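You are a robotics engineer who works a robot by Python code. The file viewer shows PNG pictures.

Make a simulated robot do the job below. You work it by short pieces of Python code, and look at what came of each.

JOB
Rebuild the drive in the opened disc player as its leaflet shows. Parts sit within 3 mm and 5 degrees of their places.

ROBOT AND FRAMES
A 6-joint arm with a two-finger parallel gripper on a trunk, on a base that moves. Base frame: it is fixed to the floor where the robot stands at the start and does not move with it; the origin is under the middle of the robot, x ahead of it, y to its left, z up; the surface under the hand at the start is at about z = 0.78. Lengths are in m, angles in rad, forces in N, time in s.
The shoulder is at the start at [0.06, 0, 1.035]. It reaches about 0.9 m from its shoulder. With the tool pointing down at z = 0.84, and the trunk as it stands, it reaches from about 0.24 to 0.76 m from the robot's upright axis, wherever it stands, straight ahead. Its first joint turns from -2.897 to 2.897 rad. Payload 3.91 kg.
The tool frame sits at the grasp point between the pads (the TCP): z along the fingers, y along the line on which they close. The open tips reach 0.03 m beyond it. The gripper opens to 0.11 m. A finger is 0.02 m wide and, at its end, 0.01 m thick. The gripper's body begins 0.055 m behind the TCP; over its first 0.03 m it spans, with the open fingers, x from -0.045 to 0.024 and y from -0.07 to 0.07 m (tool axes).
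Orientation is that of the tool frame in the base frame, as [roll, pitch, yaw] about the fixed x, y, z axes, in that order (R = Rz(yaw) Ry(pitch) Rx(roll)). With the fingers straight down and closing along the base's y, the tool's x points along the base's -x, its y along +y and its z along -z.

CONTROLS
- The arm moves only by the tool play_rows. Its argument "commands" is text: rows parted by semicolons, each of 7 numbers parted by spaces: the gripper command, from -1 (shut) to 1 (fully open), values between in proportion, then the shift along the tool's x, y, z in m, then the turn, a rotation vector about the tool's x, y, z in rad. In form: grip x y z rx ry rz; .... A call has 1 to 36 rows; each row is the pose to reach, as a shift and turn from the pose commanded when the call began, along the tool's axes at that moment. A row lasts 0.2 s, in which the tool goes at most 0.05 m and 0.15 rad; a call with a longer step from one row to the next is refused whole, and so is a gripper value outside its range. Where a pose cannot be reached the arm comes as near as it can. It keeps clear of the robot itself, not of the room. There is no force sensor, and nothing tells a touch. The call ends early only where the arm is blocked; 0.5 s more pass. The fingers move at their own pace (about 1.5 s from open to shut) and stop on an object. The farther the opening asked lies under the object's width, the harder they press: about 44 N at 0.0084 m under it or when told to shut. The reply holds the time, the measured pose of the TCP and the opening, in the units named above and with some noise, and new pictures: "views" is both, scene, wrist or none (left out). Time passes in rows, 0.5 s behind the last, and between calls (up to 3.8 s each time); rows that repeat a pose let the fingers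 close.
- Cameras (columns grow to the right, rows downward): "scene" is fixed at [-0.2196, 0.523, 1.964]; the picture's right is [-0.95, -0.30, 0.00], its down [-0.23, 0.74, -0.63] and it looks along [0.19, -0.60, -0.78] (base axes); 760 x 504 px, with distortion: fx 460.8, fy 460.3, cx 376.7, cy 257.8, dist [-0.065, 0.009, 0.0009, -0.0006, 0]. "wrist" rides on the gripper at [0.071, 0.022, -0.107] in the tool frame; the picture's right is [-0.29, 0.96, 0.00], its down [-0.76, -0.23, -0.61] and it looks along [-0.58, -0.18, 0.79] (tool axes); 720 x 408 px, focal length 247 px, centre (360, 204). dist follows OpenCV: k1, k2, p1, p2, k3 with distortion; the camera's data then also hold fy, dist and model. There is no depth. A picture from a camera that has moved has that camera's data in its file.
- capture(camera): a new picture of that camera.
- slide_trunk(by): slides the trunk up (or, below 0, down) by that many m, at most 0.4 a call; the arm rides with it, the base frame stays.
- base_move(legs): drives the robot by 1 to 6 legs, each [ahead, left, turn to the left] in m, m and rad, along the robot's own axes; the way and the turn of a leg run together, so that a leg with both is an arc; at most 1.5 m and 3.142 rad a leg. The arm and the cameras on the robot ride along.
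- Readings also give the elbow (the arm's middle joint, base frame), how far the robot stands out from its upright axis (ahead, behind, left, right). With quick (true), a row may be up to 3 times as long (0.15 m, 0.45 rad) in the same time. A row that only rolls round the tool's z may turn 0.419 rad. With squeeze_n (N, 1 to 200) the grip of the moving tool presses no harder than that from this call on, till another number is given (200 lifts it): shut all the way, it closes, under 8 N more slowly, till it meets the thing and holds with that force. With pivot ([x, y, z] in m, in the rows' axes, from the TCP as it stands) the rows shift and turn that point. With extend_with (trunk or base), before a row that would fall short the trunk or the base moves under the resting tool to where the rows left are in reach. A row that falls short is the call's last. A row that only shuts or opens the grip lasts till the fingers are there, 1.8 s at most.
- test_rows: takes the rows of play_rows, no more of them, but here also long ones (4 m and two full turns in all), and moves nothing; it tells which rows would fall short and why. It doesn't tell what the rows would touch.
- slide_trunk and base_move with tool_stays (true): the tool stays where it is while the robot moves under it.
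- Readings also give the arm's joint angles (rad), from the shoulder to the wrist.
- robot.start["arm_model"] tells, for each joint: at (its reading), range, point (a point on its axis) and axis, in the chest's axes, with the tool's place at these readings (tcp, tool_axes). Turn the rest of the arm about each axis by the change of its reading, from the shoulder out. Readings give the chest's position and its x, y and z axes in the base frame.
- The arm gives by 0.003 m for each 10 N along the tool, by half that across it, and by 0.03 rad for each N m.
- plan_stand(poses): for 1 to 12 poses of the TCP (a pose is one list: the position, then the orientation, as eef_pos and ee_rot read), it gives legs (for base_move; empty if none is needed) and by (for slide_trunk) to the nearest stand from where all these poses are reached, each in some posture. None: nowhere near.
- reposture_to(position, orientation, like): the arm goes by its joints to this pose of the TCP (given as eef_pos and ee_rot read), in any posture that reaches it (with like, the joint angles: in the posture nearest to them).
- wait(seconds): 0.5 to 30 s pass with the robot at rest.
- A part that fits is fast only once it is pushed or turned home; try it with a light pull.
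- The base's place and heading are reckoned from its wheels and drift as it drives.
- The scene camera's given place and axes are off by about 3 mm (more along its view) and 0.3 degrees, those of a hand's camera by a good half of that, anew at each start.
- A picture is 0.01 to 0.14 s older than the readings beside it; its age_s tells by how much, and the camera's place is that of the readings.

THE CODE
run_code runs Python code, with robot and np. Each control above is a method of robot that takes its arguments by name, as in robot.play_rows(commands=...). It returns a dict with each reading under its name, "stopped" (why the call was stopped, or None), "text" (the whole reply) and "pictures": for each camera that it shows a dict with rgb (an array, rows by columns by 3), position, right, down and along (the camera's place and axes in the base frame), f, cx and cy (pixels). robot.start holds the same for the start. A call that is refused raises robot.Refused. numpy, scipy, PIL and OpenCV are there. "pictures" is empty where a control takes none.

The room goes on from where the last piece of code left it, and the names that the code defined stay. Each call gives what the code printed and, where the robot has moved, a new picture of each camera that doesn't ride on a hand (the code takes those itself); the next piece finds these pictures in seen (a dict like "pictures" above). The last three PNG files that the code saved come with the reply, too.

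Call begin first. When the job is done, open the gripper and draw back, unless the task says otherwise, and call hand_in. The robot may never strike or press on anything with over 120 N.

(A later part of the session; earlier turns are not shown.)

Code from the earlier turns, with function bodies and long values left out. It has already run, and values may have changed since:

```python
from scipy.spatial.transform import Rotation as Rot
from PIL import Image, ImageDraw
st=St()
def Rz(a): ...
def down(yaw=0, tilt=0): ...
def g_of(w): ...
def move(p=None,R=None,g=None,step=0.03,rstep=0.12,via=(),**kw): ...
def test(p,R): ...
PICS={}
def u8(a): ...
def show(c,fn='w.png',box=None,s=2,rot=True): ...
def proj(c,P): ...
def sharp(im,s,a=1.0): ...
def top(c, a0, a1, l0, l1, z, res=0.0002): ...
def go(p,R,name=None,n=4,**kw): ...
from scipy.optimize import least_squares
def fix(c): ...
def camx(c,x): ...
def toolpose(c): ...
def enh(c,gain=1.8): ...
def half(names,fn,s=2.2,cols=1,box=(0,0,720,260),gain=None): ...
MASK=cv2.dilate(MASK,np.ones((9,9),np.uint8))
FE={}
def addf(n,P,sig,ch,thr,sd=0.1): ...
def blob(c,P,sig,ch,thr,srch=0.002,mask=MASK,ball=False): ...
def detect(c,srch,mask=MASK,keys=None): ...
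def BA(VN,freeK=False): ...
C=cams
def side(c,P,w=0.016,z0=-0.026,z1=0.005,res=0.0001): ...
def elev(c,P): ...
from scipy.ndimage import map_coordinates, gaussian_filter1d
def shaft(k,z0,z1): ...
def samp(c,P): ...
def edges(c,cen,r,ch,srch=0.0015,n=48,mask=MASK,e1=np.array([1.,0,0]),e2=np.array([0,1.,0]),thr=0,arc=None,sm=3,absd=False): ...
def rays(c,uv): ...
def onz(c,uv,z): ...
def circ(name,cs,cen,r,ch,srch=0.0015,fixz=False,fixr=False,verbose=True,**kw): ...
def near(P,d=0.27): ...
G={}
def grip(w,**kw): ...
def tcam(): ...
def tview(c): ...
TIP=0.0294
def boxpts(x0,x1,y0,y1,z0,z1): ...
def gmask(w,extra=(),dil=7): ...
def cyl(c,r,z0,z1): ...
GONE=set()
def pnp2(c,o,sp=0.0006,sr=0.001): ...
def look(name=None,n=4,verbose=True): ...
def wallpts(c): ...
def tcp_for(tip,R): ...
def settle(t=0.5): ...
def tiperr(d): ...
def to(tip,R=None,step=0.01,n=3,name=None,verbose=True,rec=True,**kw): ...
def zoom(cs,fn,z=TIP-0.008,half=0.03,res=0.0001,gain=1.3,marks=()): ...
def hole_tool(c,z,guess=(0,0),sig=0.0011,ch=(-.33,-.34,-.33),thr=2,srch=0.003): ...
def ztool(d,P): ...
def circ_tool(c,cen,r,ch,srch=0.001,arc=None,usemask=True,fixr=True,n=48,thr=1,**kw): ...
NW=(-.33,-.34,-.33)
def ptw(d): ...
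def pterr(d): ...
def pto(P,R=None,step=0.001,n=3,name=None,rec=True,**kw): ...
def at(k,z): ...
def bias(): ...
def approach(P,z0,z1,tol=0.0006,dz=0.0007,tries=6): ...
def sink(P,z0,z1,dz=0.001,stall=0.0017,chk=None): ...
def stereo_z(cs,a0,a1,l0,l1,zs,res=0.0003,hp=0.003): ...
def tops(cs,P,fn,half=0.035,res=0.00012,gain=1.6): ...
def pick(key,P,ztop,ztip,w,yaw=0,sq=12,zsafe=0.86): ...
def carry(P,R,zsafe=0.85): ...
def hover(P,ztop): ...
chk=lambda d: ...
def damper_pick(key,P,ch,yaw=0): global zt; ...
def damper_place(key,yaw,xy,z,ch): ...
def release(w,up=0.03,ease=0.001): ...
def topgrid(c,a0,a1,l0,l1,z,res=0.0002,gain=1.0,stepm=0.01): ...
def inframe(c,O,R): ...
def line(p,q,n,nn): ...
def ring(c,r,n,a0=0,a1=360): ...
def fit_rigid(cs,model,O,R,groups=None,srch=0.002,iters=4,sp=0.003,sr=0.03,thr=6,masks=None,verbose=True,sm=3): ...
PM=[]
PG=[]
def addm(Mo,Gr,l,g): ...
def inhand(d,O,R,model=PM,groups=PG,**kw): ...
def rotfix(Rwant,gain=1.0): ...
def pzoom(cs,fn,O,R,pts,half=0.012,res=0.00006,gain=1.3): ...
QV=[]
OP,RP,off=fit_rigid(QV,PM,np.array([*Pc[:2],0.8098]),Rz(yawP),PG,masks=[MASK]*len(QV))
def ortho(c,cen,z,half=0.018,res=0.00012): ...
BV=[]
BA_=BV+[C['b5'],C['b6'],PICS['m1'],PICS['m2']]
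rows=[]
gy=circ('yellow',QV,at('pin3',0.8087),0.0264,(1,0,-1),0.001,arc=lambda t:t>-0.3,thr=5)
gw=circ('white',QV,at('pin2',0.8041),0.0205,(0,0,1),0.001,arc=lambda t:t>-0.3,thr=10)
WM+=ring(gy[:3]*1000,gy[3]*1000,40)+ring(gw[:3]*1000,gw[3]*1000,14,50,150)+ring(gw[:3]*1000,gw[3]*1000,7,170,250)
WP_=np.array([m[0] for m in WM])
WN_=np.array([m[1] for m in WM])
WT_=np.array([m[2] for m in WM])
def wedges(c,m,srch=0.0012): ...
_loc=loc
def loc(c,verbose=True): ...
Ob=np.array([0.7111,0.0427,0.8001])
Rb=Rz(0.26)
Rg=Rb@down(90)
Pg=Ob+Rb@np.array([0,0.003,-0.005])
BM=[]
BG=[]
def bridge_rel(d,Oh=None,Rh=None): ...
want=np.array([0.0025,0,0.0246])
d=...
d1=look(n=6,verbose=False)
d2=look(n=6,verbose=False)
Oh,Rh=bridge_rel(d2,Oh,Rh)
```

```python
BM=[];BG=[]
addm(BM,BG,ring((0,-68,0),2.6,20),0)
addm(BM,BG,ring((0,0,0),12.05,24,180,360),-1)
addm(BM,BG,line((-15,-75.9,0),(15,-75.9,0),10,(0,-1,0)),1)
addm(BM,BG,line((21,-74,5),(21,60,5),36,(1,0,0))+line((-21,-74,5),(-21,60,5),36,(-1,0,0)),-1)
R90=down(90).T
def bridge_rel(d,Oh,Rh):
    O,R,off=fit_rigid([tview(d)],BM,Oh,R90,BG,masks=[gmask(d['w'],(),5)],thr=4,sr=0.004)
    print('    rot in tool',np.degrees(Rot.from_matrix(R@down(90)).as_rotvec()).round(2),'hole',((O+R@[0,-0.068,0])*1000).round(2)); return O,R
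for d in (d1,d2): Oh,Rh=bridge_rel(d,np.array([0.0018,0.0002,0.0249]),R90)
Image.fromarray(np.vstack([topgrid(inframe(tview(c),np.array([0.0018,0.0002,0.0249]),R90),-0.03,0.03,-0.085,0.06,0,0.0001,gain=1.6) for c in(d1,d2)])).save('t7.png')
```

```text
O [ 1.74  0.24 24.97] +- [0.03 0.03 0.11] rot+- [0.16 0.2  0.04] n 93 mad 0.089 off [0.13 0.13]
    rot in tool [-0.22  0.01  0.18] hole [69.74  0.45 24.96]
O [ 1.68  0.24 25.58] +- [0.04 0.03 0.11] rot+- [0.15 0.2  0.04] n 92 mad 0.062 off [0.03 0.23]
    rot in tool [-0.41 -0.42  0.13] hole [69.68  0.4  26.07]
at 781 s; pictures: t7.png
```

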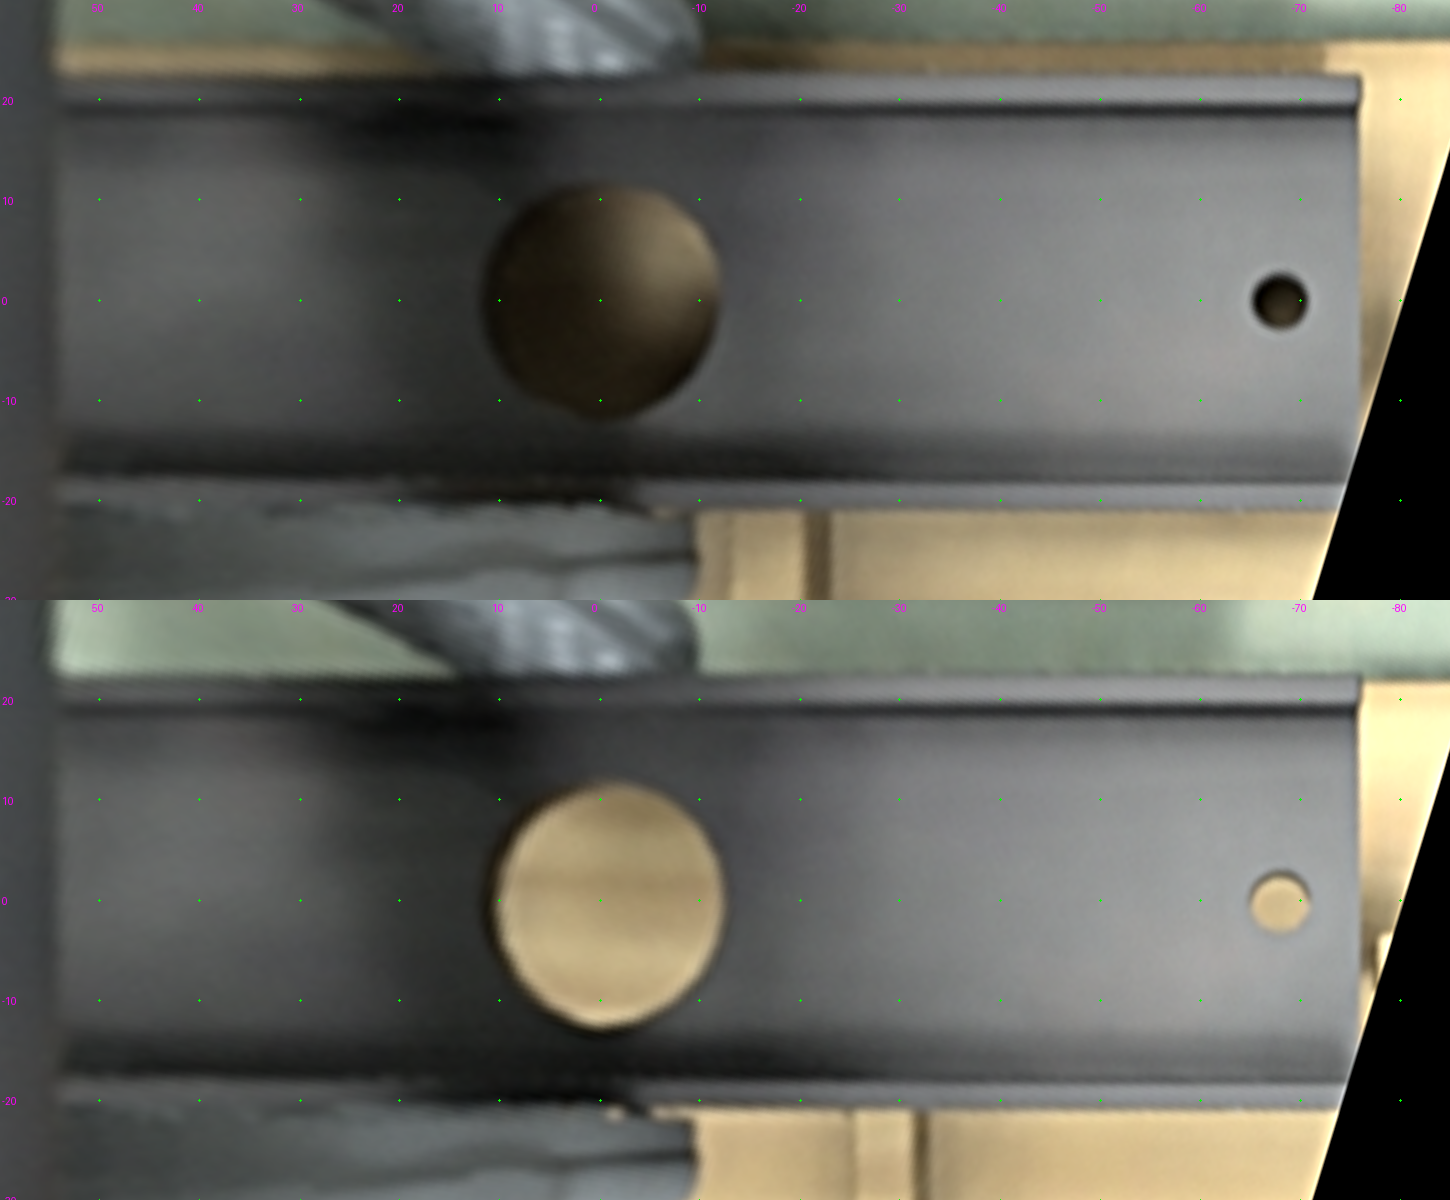

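```python
Oh=np.array([0.00172,0.00024,0.0251]); Rh=Rz(0.12)@R90
print(np.degrees(Rot.from_matrix(Rh@down(90)).as_rotvec()))
st.pt=Oh.copy(); st.held=[Oh+boxpts(-.0215,.0215,-.077,.077,-.003,.005)@Rh.T]
PB=np.array([0.55305,0.36758,0.8323]); RB=Rz(0.36); Rtar=RB@Rh.T
GONE.discard('dBL'); GONE.discard('dBR'); st.useW=True
move(st.cp+[-0.03,0,0.035],step=0.008)
carry(PB,Rtar,0.87)
pto([*PB[:2],0.860],rotfix(RB,0.6),step=0.003,rec=False); st.bh=[pterr(st.c)*0.5]
pto([*PB[:2],0.853],rotfix(RB,0.4),step=0.002); pto([*PB[:2],0.849],rotfix(RB,0.3)); pto([*PB[:2],0.8465]); rotfix(RB)
print(st.c['res']); bridge_rel(st.c,Oh,Rh); show(st.c,'w3.png')
def holezoom(cs,fn):
    Image.fromarray(np.hstack([u8((sharp(top(inframe(tview(c),Oh,Rh),-.012,.012,-.08,-.056,0,0.00006),12,.8)-30)*3) for c in cs])).save(fn)
holezoom([st.c],'z5.png')
```

```text
[0.   0.   0.12]
pto [553.1 367.6 870. ] miss [-0.66 -1.55  1.27] err [-0.66 -1.55  1.27] n 4 sig [0.09 0.08 0.09] rot [ 0.04  0.2  -0.29] w 0.0414
   rot miss deg [ 0.04  0.2  -0.29]
pto [553.1 367.6 860. ] miss [ 1.01 -1.2  -0.49] err [ 1.01 -1.2  -0.49] n 4 sig [0.07 0.07 0.08] rot [-0.03  0.43  0.07] w 0.0414
   rot miss deg [-0.05  0.3   0.24]
pto [553.1 367.6 853. ] miss [-0.09 -1.29  0.04] err [ 0.42 -1.89 -0.2 ] n 4 sig [0.07 0.07 0.08] rot [-0.07 -0.2   0.11] w 0.0414
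   rot miss deg [-0.07 -0.44  0.18]
pto [553.1 367.6 849. ] miss [-0.04  0.41  0.3 ] err [ 0.41 -0.95  0.08] n 4 sig [0.07 0.07 0.07] rot [ 0.02  0.12 -0.11] w 0.0414
pto [553.1 367.6 846.5] miss [ 0.14 -0.38 -0.33] err [ 0.57 -1.55 -0.42] n 4 sig [0.07 0.08 0.08] rot [ 0.05  0.14 -0.04] w 0.0414
   rot miss deg [ 0.07  0.03 -0.02]
{'pin1': np.float64(0.31), 'dBR': np.float64(0.27), 'pinion': np.float64(0.71), 'ne': 51}
O [ 1.73  0.4  24.25] +- [0.03 0.04 0.11] rot+- [0.15 0.2  0.05] n 89 mad 0.078 off [0.12 0.4 ]
    rot in tool [-0.52  0.01 -0.06] hole [69.73  0.33 24.24]
at 795 s; pictures: scene, w3.png, z5.png
```

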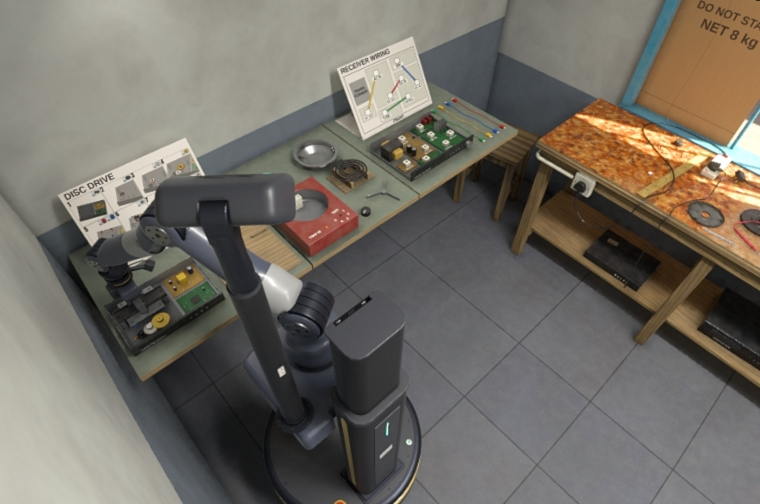

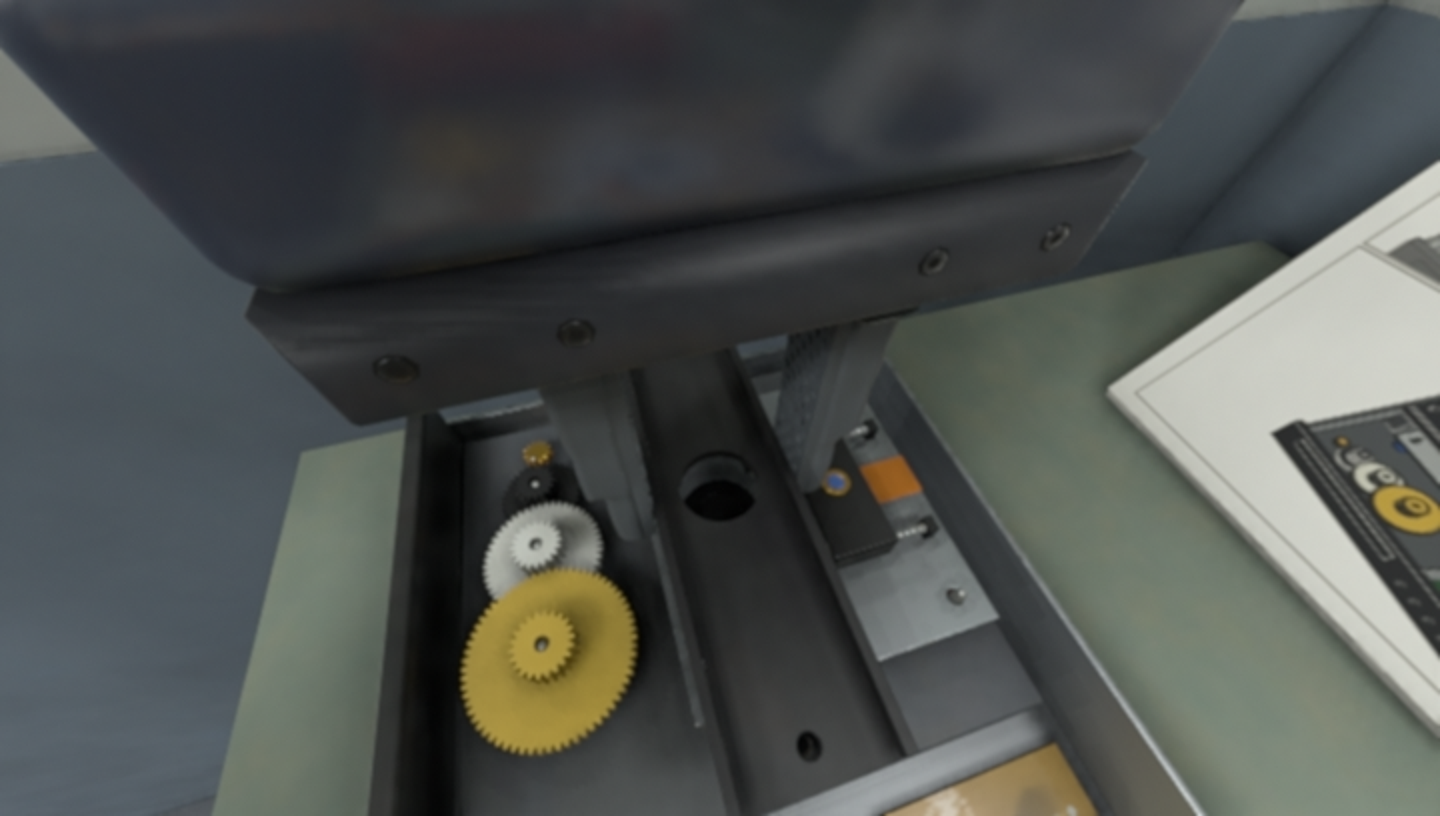

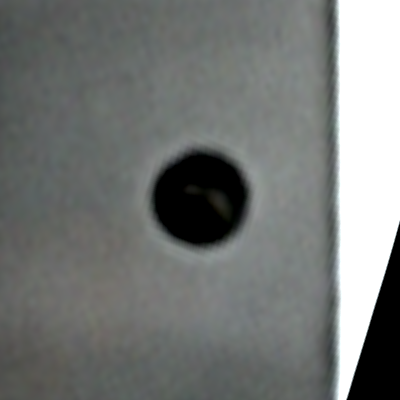

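```python
approach(PB,0.8452,0.8424,tol=0.0007); ha=st.c
ok=sink(PB,0.8424,0.8365,stall=0.002); hb=st.c; rotfix(RB); bridge_rel(st.c,Oh,Rh)
if ok:
    ok=sink(PB,0.8365,0.8290,stall=0.0024); rotfix(RB); bridge_rel(st.c,Oh,Rh)
print(ptw(st.c)); holezoom([ha,hb,st.c],'z5.png')
```

```text
pto [553.1 367.6 845.2] miss [-1.28  0.09  0.79] err [-0.79 -1.23  0.57] n 4 sig [0.07 0.07 0.07] rot [ 0.02  0.04 -0.15] w 0.0414
pto [553.1 367.6 844.5] miss [-0.49 -0.22  0.46] err [-0.46 -1.51  0.52] n 5 sig [0.07 0.06 0.07] rot [ 0.05 -0.02 -0.12] w 0.0414
pto [553.1 367.6 843.8] miss [ 0.57 -0.45 -0.07] err [ 0.43 -1.82  0.16] n 5 sig [0.06 0.06 0.07] rot [ 0.    0.16 -0.15] w 0.0414
pto [553.1 367.6 843.8] miss [ 0.56 -0.44 -0.01] err [ 0.59 -1.99  0.21] n 5 sig [0.06 0.06 0.07] rot [ 0.    0.15 -0.14] w 0.0414
pto [553.1 367.6 843.8] miss [ 0.56 -0.45 -0.03] err [ 0.77 -2.13  0.2 ] n 5 sig [0.06 0.06 0.07] rot [ 0.    0.16 -0.15] w 0.0414
pto [553.1 367.6 843.8] miss [-0.04 -0.93  0.02] err [ 0.35 -2.79  0.25] n 4 sig [0.07 0.06 0.07] rot [-0.02  0.15 -0.16] w 0.0414
pto [553.1 367.6 843.8] miss [-0.76 -0.06 -0.05] err [-0.39 -2.26  0.21] n 5 sig [0.06 0.06 0.07] rot [ 0.07  0.09 -0.18] w 0.0414
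pto [553.1 367.6 843.8] miss [-0.78 -0.06 -0.09] err [-0.63 -2.31  0.14] n 5 sig [0.06 0.06 0.07] rot [ 0.07  0.09 -0.17] w 0.0414
pto [553.1 367.6 843.1] miss [ 0.44 -0.08 -0.12] err [ 0.35 -2.38  0.07] n 5 sig [0.06 0.06 0.07] rot [ 0.04  0.09 -0.12] w 0.0414
pto [553.1 367.6 842.4] miss [ 0.42 -0.09 -0.43] err [ 0.47 -2.44 -0.28] n 4 sig [0.07 0.07 0.07] rot [ 0.02  0.03 -0.13] w 0.0414
pto [553.1 367.6 841.4] miss [ 0.4  -0.03  0.57] err [ 0.57 -2.43  0.57] n 4 sig [0.07 0.07 0.07] rot [ 0.01  0.03 -0.11] w 0.0414
pto [553.1 367.6 840.4] miss [0.46 0.09 0.54] err [ 0.63 -2.3   0.54] n 4 sig [0.07 0.07 0.07] rot [-0.02  0.02 -0.1 ] w 0.0414
pto [553.1 367.6 839.4] miss [0.63 0.04 0.54] err [ 0.79 -2.35  0.54] n 4 sig [0.06 0.06 0.07] rot [ 0.04  0.07 -0.12] w 0.0414
pto [553.1 367.6 838.4] miss [-0.01  0.8   0.48] err [ 0.15 -1.6   0.48] n 5 sig [0.06 0.06 0.07] rot [ 0.01  0.04 -0.15] w 0.0414
pto [553.1 367.6 837.4] miss [-0.    0.85  0.  ] err [ 0.17 -1.55  0.  ] n 4 sig [0.06 0.06 0.07] rot [-0.03  0.06 -0.12] w 0.0414
pto [553.1 367.6 836.5] miss [ 0.02  0.78 -0.1 ] err [ 0.18 -1.61 -0.1 ] n 4 sig [0.06 0.06 0.07] rot [-0.08  0.01 -0.18] w 0.0414
   rot miss deg [-0.07 -0.1  -0.16]
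O [ 2.16  0.57 23.53] +- [0.03 0.04 0.12] rot+- [0.17 0.2  0.05] n 87 mad 0.083 off [-1.45  1.2 ]
    rot in tool [-0.44 -0.25 -0.3 ] hole [70.16  0.22 23.83]
pto [553.1 367.6 835.5] miss [-0.14 -0.03 -0.62] err [ 0.02 -2.43 -0.62] n 4 sig [0.06 0.06 0.07] rot [ 0.1   0.05 -0.12] w 0.0414
pto [553.1 367.6 834.5] miss [ 0.11  0.3  -0.55] err [ 0.27 -2.09 -0.55] n 5 sig [0.06 0.06 0.06] rot [-0.03  0.28 -0.14] w 0.0414
pto [553.1 367.6 833.5] miss [0.14 0.32 0.44] err [ 0.31 -2.08  0.45] n 5 sig [0.06 0.06 0.06] rot [-0.04  0.27 -0.14] w 0.0414
pto [553.1 367.6 832.5] miss [0.11 0.27 1.47] err [ 0.28 -2.12  1.47] n 4 sig [0.06 0.06 0.07] rot [-0.03  0.25 -0.13] w 0.0414
pto [553.1 367.6 831.5] miss [0.14 0.26 2.47] err [ 0.31 -2.13  2.47] n 4 sig [0.06 0.06 0.07] rot [-0.02  0.21 -0.14] w 0.0414
STALL
   rot miss deg [-0.01  0.1  -0.12]
O [ 1.6   0.31 24.56] +- [0.04 0.04 0.11] rot+- [0.17 0.2  0.05] n 89 mad 0.076 off [-1.48  1.54]
    rot in tool [-0.12 -0.05 -0.27] hole [69.6  -0.01 24.62]
[0.5532 0.3678 0.834 ]
at 814 s; pictures: scene, z5.png
```

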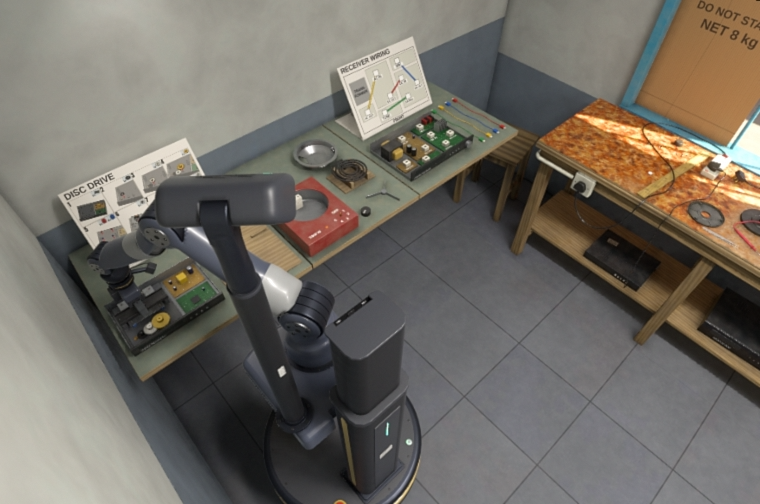

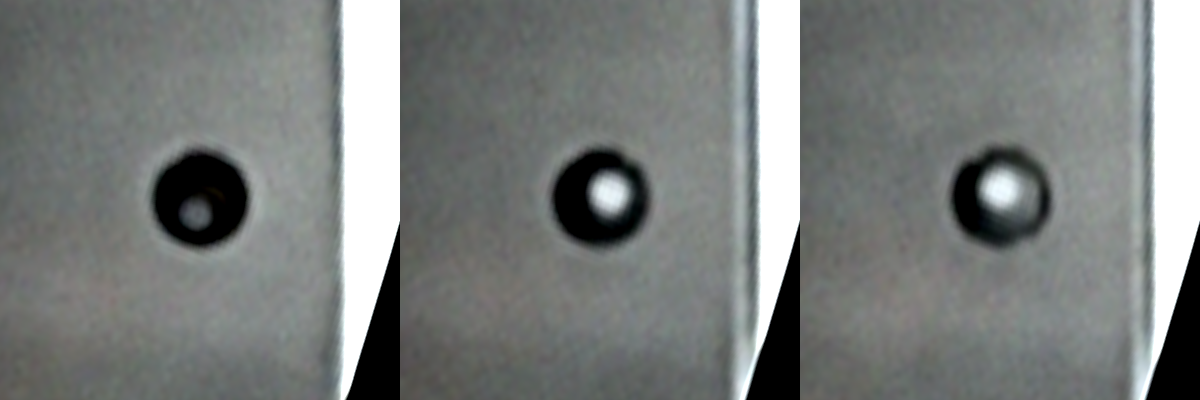

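```python
release(0.049,0.045,0.002); st.useW=False; grip(0.11)
SV=[]
for n,p,y in (('s1',[0.55,0.39,0.89],90),('s2',[0.58,0.36,0.89],0),('s3',[0.52,0.34,0.89],0),('s4',[0.52,0.35,0.89],180),('s5',[0.55,0.27,0.89],130)):
    if n=='s4': move([0.54,0.35,0.89],down(90))
    go(p,down(y)); SV.append(look(n,8))
BM2=[];BG2=[]
addm(BM2,BG2,ring((0,0,0),12.05,36),0)
addm(BM2,BG2,line((21,-74,5),(21,74,5),36,(1,0,0))+line((-21,-74,5),(-21,74,5),36,(-1,0,0)),1)
addm(BM2,BG2,line((-15,75.9,0),(15,75.9,0),10,(0,1,0))+line((-15,-75.9,0),(15,-75.9,0),10,(0,-1,0)),2)
o_,r_,_=fit_rigid(BA_,BM2,Ob,Rb,BG2,masks=[MASK]*len(BA_),thr=4); print('on board',Rot.from_matrix(r_).as_euler('ZYX',degrees=True))
OBr,RBr,_=fit_rigid(SV,BM2,np.array([*PB[:2],0.8335]),RB,BG2,masks=[MASK]*len(SV),thr=4); print(Rot.from_matrix(RBr).as_euler('ZYX',degrees=True))
half(['s1','s2','s3','s4'],'h3.png',s=2.0,cols=2,box=(130,0,630,240),gain=1.8)
```

```text
p [0.5487 0.3885 0.8868] err mm [-1.26 -1.47 -3.2 ] deg [-0.06  0.09 -0.14] w 0.1098 q [-0.61  0.92  0.    1.14  0.    1.08 -0.95] t 823.0
loc n 4 med 0.12 tip [550.15 387.73 858.74] sig [0.1  0.1  0.17] tip-cmd [ 0.15 -2.27 -1.86] rot [-0.15  0.24 -0.12]
 p [0.579  0.3587 0.8903] err mm [-0.99 -1.27  0.3 ] deg [0.09 0.34 0.19] w 0.1098 q [-0.54  0.94  0.    1.1   0.    1.11  0.55] t 826.8
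loc n 18 med 0.035 tip [579.2  359.26 861.01] sig [0.08 0.07 0.12] tip-cmd [-0.8  -0.74  0.41] rot [0.1  0.27 0.07]
 p [0.5188 0.3362 0.8905] err mm [-1.23 -3.85  0.5 ] deg [0.09 0.34 0.07] w 0.1098 q [-0.56  0.8   0.    1.38  0.    0.97  0.57] t 828.3
loc n 17 med 0.08 tip [518.46 335.95 861.06] sig [0.07 0.07 0.11] tip-cmd [-1.54 -4.05  0.46] rot [0.12 0.31 0.08]
 p [0.5195 0.3485 0.8887] err mm [-0.47 -1.47 -1.3 ] deg [-0.09 -0.17 -0.18] w 0.1098 q [-0.58  0.81  0.    1.35 -0.    0.98 -2.54] t 835.1
loc n 13 med 0.06 tip [519.65 349.04 860.59] sig [0.08 0.07 0.14] tip-cmd [-0.35 -0.96 -0.01] rot [-0.11 -0.21 -0.21]
 p [0.5498 0.2682 0.8891] err mm [-0.22 -1.78 -0.9 ] deg [-0.07  0.44  0.14] w 0.1098 q [-0.41  0.79  0.    1.4   0.    0.96 -1.85] t 837.6
loc n 16 med 0.065 tip [550.66 267.96 860.06] sig [0.07 0.07 0.11] tip-cmd [ 0.66 -2.04 -0.54] rot [-0.12  0.33  0.1 ]
O [711.    42.62 800.3 ] +- [0.01 0.01 0.02] rot+- [0.02 0.09 0.01] n 889 mad 0.16 off [-0.   -0.04 -0.15]
on board [ 0.3736 -0.2615 -0.1347]
O [553.28 367.7  834.42] +- [0.01 0.02 0.02] rot+- [0.02 0.07 0.01] n 472 mad 0.14 off [-0.31 -0.07 -0.3 ]
[ 0.271   0.1406 -0.044 ]
at 838 s; pictures: scene, h3.png
```

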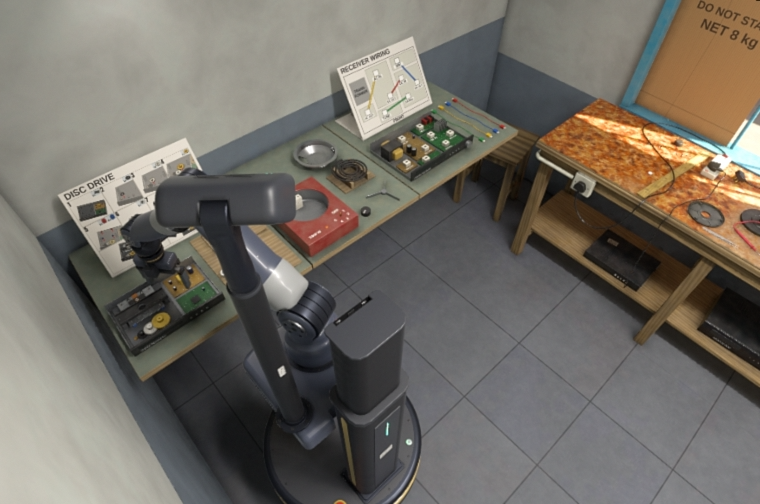

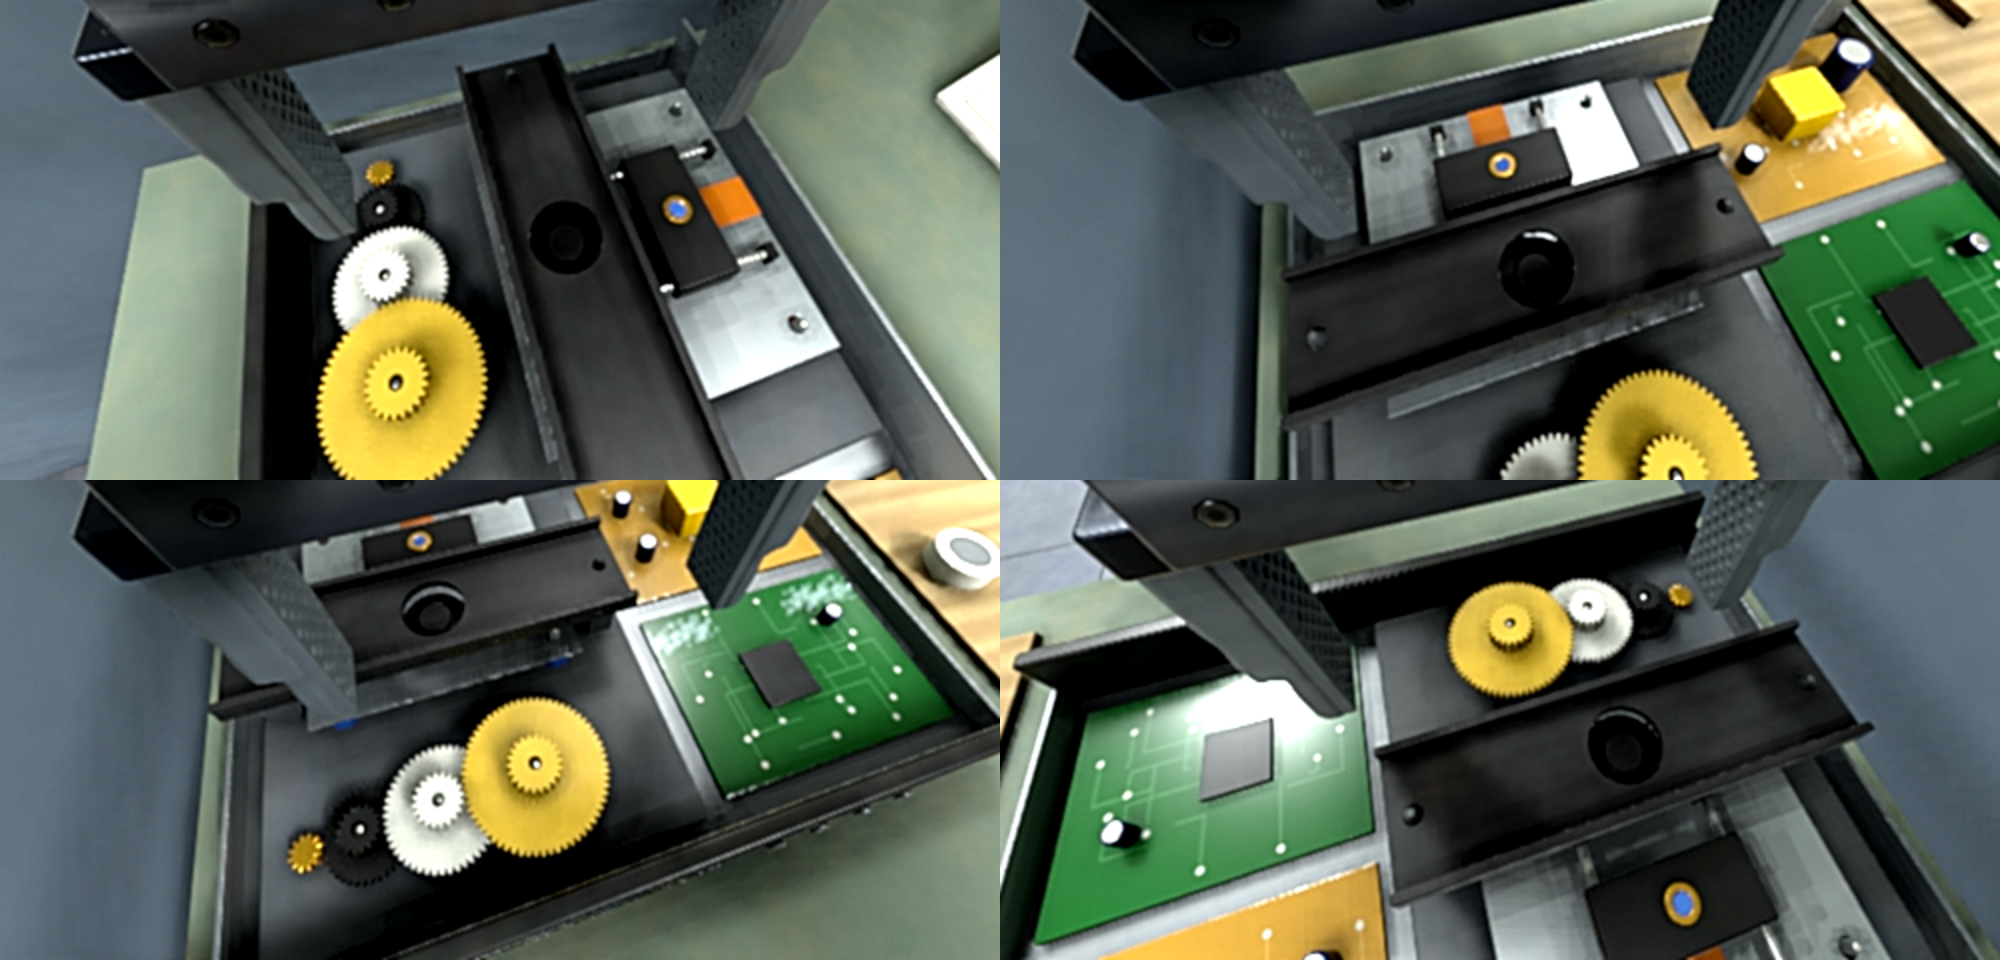

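```python
SM=[];SG=[]
addm(SM,SG,line((-25,4,0),(25,4,0),20,(0,1,0))+line((-25,-4,0),(25,-4,0),20,(0,-1,0)),0)
for L0 in (0.087,0.027):
    fit_rigid([BV[0],BV[1],BV[2],BV[3],BV[4],C['b5'],C['b6']],SM,np.array([0.657,L0,0.7955]),Rz(0.3),SG,masks=[MASK]*7,thr=4,sr=0.003,srch=0.0012)
Pk=G['clampin'][:3]
ims=[]
for c in (PICS['s3'],C['c4'],C['c3'],BV[3],PICS['m1']):
    d=Pk-c['position']; d[2]=0; d/=np.linalg.norm(d); Q=Pk-d*0.015; Q[2]=0.8023; print(elev(c,Q))
    im=u8(sharp(side(c,Q,0.036,-0.025,0.012,0.0001),8,1.0)); im[20::50,170:190:2]=(0,255,0); im[120,150:210]=(255,0,0); ims.append(im)
Image.fromarray(np.hstack(ims)).save('s2.png')
move([0.53,0.12,0.89],down(40)); go([0.53,0.108,0.87],down(0)); d=look(n=6); show(d,'w3.png')
```

```text
O [657.    87.11 795.55] +- [3.   0.02 0.03] rot+- [0.16 0.09 0.04] n 253 mad 0.108 off [-0.21]
O [657.    27.29 795.36] +- [3.   0.04 0.03] rot+- [0.16 0.1  0.05] n 265 mad 0.194 off [-0.32]
51.5266028833474
56.75798778816156
55.78656448983228
45.33342141024658
39.73324064789145
 p [0.529  0.1052 0.8703] err mm [-0.99 -2.84  0.3 ] deg [0.15 0.34 0.13] w 0.1098 q [-0.08  0.7   0.    1.64  0.    0.8   0.09] t 842.9
loc n 11 med 0.06 tip [529.4  106.21 840.58] sig [0.07 0.05 0.18] tip-cmd [-0.6  -1.79 -0.02] rot [0.16 0.24 0.01]
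at 843 s; pictures: scene, s2.png, w3.png
```

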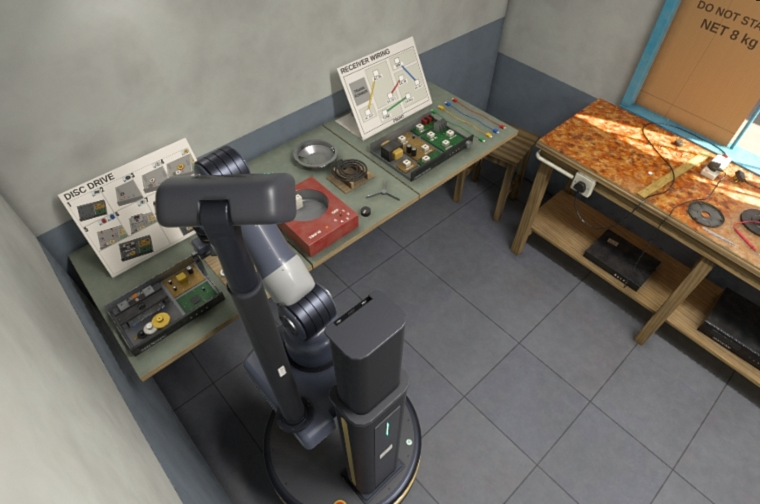

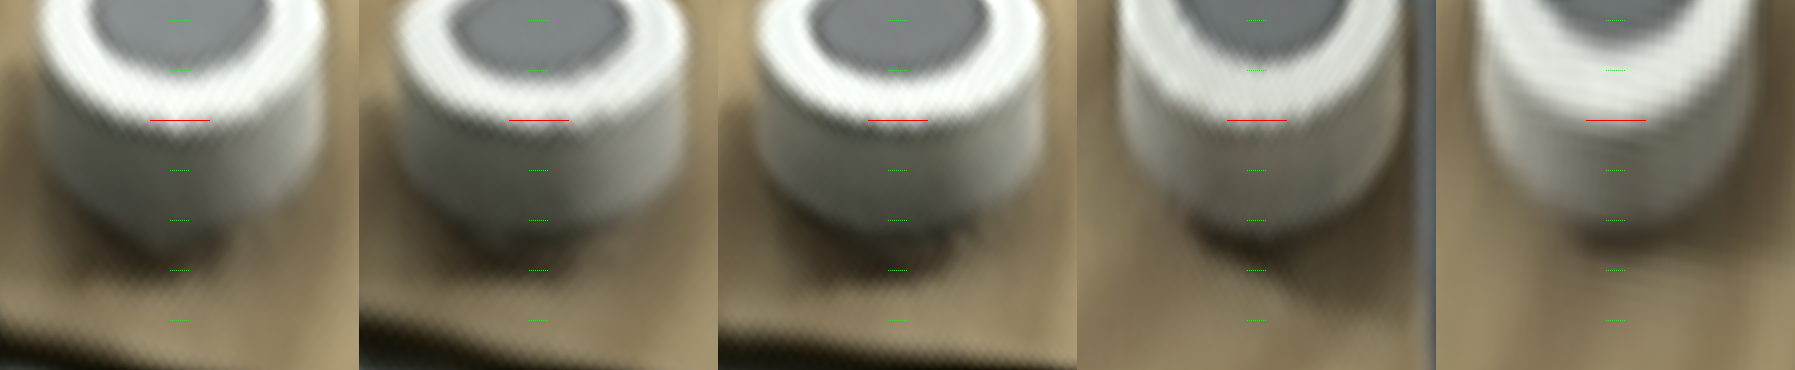

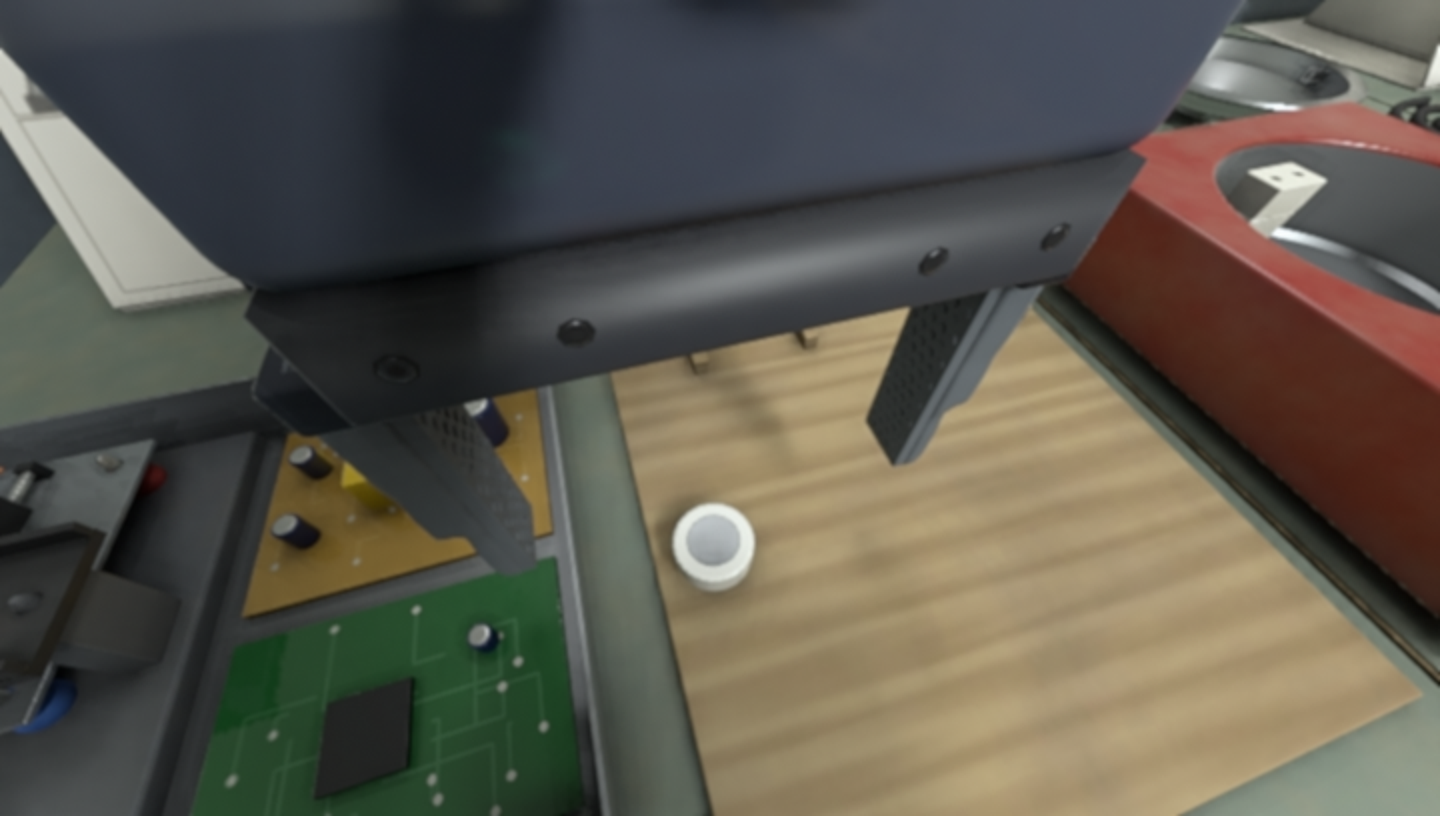

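```python
Pk=np.array([0.5282,0.1083,0.8027])
d0,d1,d2,zt=pick('clampc',Pk,0.8027,0.7938,0.042,sq=12,zsafe=0.84)
print(zt,ztool(d0,Pk)*1000)
for d in (d0,d1,d2):
    Pt=ztool(d0,Pk); z=Pt[2] if d is d0 else zt; g0=Pt[:2] if d is d0 else (Pt[0],0)
    print('inner',circ_tool(d,[*g0,z],0.0098,NW,srch=0.0015,fixr=False,thr=5))
zoom([d0,d1,d2],'z3.png',gain=1.0,half=0.028,z=zt)
```

```text
to [528.2 108.3 823.8] miss [-1.37 -1.41  0.35] n 12 sig [0.06 0.04 0.14] rot [ 0.12  0.09 -0.01] w 0.0535
to [528.2 108.3 813.8] miss [-0.75 -0.97 -0.85] n 18 sig [0.05 0.03 0.12] rot [ 0.03  0.15 -0.02] w 0.0415
to [528.2 108.3 805.8] miss [ 0.12 -1.2   1.17] n 17 sig [0.05 0.03 0.12] rot [-0.    0.14 -0.02] w 0.0415
to [528.2 108.3 797.8] miss [0.19 0.35 0.02] n 15 sig [0.04 0.04 0.12] rot [-0.    0.13 -0.02] w 0.0415
to [528.2 108.3 793.8] miss [-0.5   0.37  0.11] n 14 sig [0.04 0.04 0.12] rot [-0.    0.16 -0.02] w 0.0415
width 0.029
loc n 14 med 0.055 tip [528.22 108.64 793.49] sig [0.05 0.04 0.12] tip-cmd [-0.97 -1.35 -0.09] rot [-0.08  0.36 -0.03]
loc n 17 med 0.05 tip [527.42 107.34 823.75] sig [0.05 0.04 0.13] tip-cmd [-1.77 -2.65 -0.84] rot [-0.03  0.29 -0.05]
width 0.029
0.02019542410726541 [-0.4795 -0.3688 20.6104]
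inner (array([-0.6346, -0.2649, 20.6104,  9.8825]), 48, np.float64(0.07))
inner (array([-0.1842,  0.0826, 20.1954,  9.9707]), 44, np.float64(0.08))
inner (array([-0.1838,  0.0673, 20.1954,  9.9769]), 43, np.float64(0.08))
at 857 s; pictures: scene, z3.png
```

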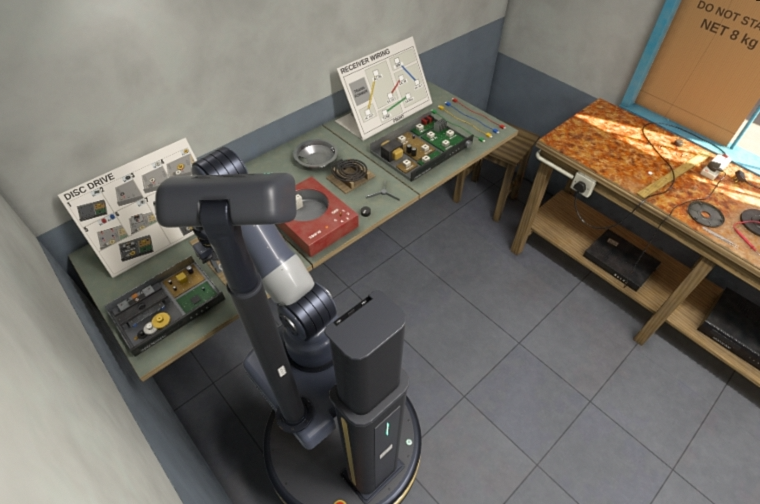

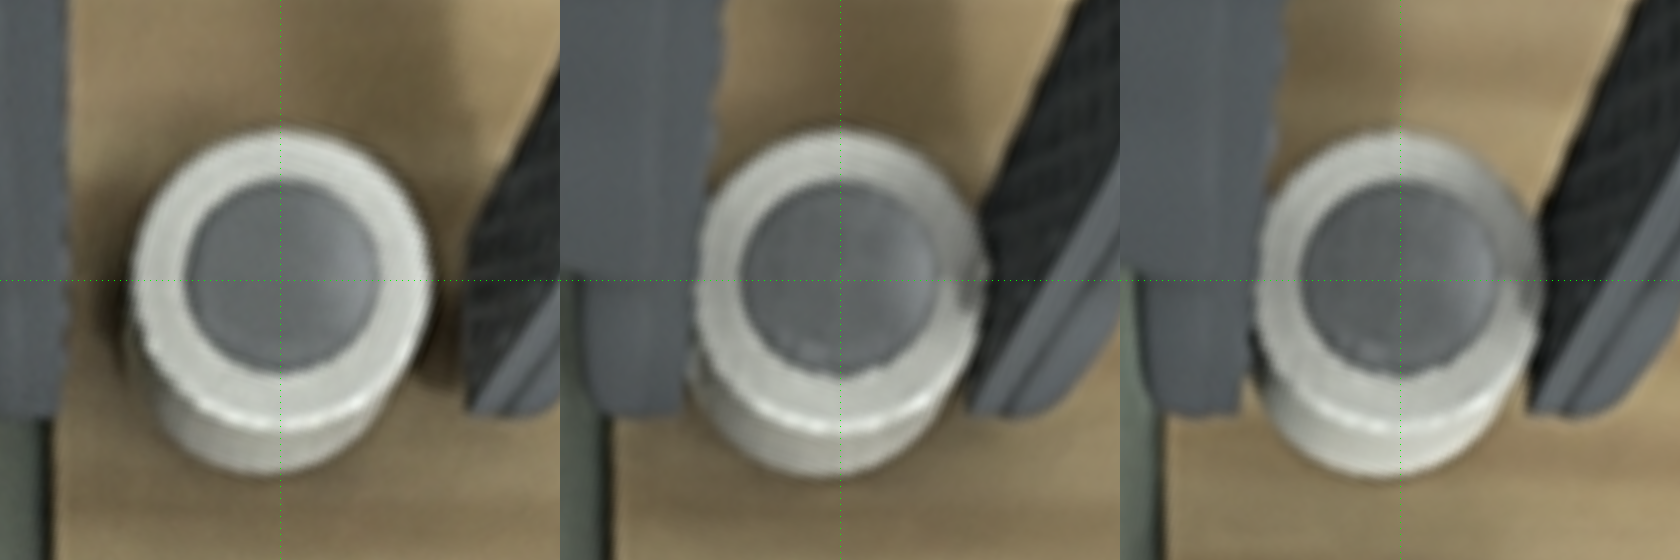

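```python
st.pt=np.array([-0.0001,0.00008,zt+0.0174]); st.held=[cyl(st.pt,0.016,zt,zt+0.0174)]
P=np.array([0.55325,0.3677,0])
carry(P,down(0),0.862); da=st.c
hover(P,0.8343)
approach(P,0.8376,0.8348,tol=0.0005)
ok=sink(P,0.8348,0.8262,stall=0.0022)
print(ptw(st.c),circ_tool(st.c,[0,0,zt],0.0098,NW,srch=0.0015,fixr=False,thr=5))
zoom([da,st.c],'z3.png',gain=1.3,half=0.035,z=zt)
```

```text
pto [553.2 367.7 862. ] miss [-0.16 -1.21 -1.5 ] err [-0.16 -1.21 -1.5 ] n 19 sig [0.07 0.07 0.15] rot [ 0.12  0.12 -0.02] w 0.029
pto [553.2 367.7 852.3] miss [ 0.05 -0.41  0.64] err [ 0.05 -0.41  0.64] n 20 sig [0.06 0.06 0.15] rot [ 0.1   0.08 -0.01] w 0.029
pto [553.2 367.7 847.3] miss [-0.41 -0.2  -0.16] err [-0.38 -0.41  0.16] n 21 sig [0.06 0.06 0.14] rot [0.04 0.09 0.02] w 0.029
pto [553.2 367.7 843.3] miss [0.22 0.29 0.29] err [ 0.   -0.03  0.52] n 20 sig [0.06 0.06 0.14] rot [ 0.05  0.11 -0.01] w 0.029
pto [553.2 367.7 840.3] miss [ 0.15 -0.74  0.13] err [ 0.04 -0.93  0.49] n 19 sig [0.07 0.06 0.15] rot [ 0.06  0.16 -0.01] w 0.029
pto [553.2 367.7 838.8] miss [ 0.03  0.18 -0.58] err [-0.02 -0.3  -0.16] n 18 sig [0.06 0.06 0.14] rot [ 0.08  0.08 -0.02] w 0.029
pto [553.2 367.7 837.6] miss [ 0.19  0.53 -0.27] err [ 0.15  0.12 -0.06] n 20 sig [0.05 0.05 0.14] rot [ 0.11  0.15 -0.02] w 0.029
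pto [553.2 367.7 836.9] miss [ 0.36 -0.43 -0.66] err [ 0.38 -0.66 -0.55] n 20 sig [0.05 0.05 0.14] rot [ 0.09  0.11 -0.01] w 0.029
pto [553.2 367.7 836.2] miss [ 0.36 -0.39  0.02] err [ 0.5  -0.77 -0.09] n 20 sig [0.05 0.05 0.14] rot [ 0.08  0.11 -0.02] w 0.029
pto [553.2 367.7 836.2] miss [ 0.36 -0.38  0.06] err [ 0.64 -0.9  -0.06] n 19 sig [0.05 0.05 0.14] rot [ 0.09  0.12 -0.01] w 0.029
pto [553.2 367.7 836.2] miss [ 0.36 -0.38  0.04] err [ 0.78 -1.04 -0.09] n 20 sig [0.05 0.05 0.14] rot [ 0.09  0.11 -0.02] w 0.029
pto [553.2 367.7 836.2] miss [ 0.35 -0.38  0.06] err [ 0.91 -1.16 -0.08] n 19 sig [0.05 0.05 0.14] rot [ 0.09  0.11 -0.01] w 0.029
pto [553.2 367.7 836.2] miss [-1.1  -0.18 -0.08] err [-0.4  -1.11 -0.2 ] n 21 sig [0.06 0.05 0.14] rot [0.06 0.1  0.02] w 0.029
pto [553.2 367.7 836.2] miss [-1.07 -0.22 -0.07] err [-0.72 -1.25 -0.22] n 21 sig [0.06 0.05 0.14] rot [0.07 0.1  0.02] w 0.029
pto [553.2 367.7 835.5] miss [-1.04  0.15  0.6 ] err [-1.05 -0.98  0.45] n 21 sig [0.05 0.05 0.13] rot [0.06 0.1  0.02] w 0.029
pto [553.2 367.7 835.5] miss [-0.11 -0.27 -0.37] err [-0.5  -1.36 -0.32] n 20 sig [0.05 0.05 0.14] rot [ 0.08  0.11 -0.01] w 0.029
pto [553.2 367.7 834.8] miss [ 0.71 -0.72 -0.8 ] err [ 0.24 -1.91 -0.87] n 20 sig [0.05 0.05 0.14] rot [ 0.06  0.12 -0.01] w 0.029
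pto [553.2 367.7 834.8] miss [ 0.02  0.23 -0.71] err [-0.26 -1.2  -1.05] n 20 sig [0.05 0.05 0.14] rot [ 0.09  0.12 -0.01] w 0.029
pto [553.2 367.7 833.8] miss [0.04 0.22 0.28] err [-0.28 -1.15 -0.32] n 19 sig [0.05 0.05 0.14] rot [ 0.08  0.12 -0.01] w 0.029
pto [553.2 367.7 832.8] miss [-0.21  0.22  0.61] err [-0.53 -1.15  0.01] n 19 sig [0.05 0.06 0.14] rot [ 0.08  0.13 -0.03] w 0.029
pto [553.2 367.7 831.8] miss [-0.82  0.07  0.74] err [-1.14 -1.3   0.15] n 21 sig [0.05 0.05 0.13] rot [ 0.11  0.1  -0.02] w 0.029
pto [553.2 367.7 830.8] miss [ 0.6   0.44 -0.39] err [ 0.28 -0.93 -0.99] n 19 sig [0.05 0.05 0.14] rot [ 0.09  0.11 -0.01] w 0.029
pto [553.2 367.7 829.8] miss [ 0.65  0.52 -0.5 ] err [ 0.33 -0.85 -1.1 ] n 18 sig [0.05 0.06 0.14] rot [ 0.05  0.13 -0.01] w 0.029
pto [553.2 367.7 828.8] miss [-0.02  0.09  0.54] err [-0.34 -1.28 -0.06] n 18 sig [0.05 0.06 0.14] rot [ 0.11  0.06 -0.  ] w 0.029
pto [553.2 367.7 827.8] miss [ 0.21 -0.55  0.98] err [-0.11 -1.92  0.38] n 20 sig [0.05 0.05 0.13] rot [ 0.18  0.08 -0.03] w 0.029
pto [553.2 367.7 826.8] miss [ 0.23 -0.58  1.97] err [-0.08 -1.95  1.38] n 19 sig [0.05 0.05 0.13] rot [ 0.17  0.08 -0.04] w 0.029
pto [553.2 367.7 826.2] miss [ 0.25 -0.58  2.54] err [-0.06 -1.95  1.94] n 19 sig [0.05 0.05 0.13] rot [ 0.07  0.09 -0.04] w 0.029
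STALL
[0.5535 0.3671 0.8287] (array([-0.3016,  0.3118, 20.1954, 10.1181]), 39, np.float64(0.09))
at 889 s; pictures: scene, z3.png
```

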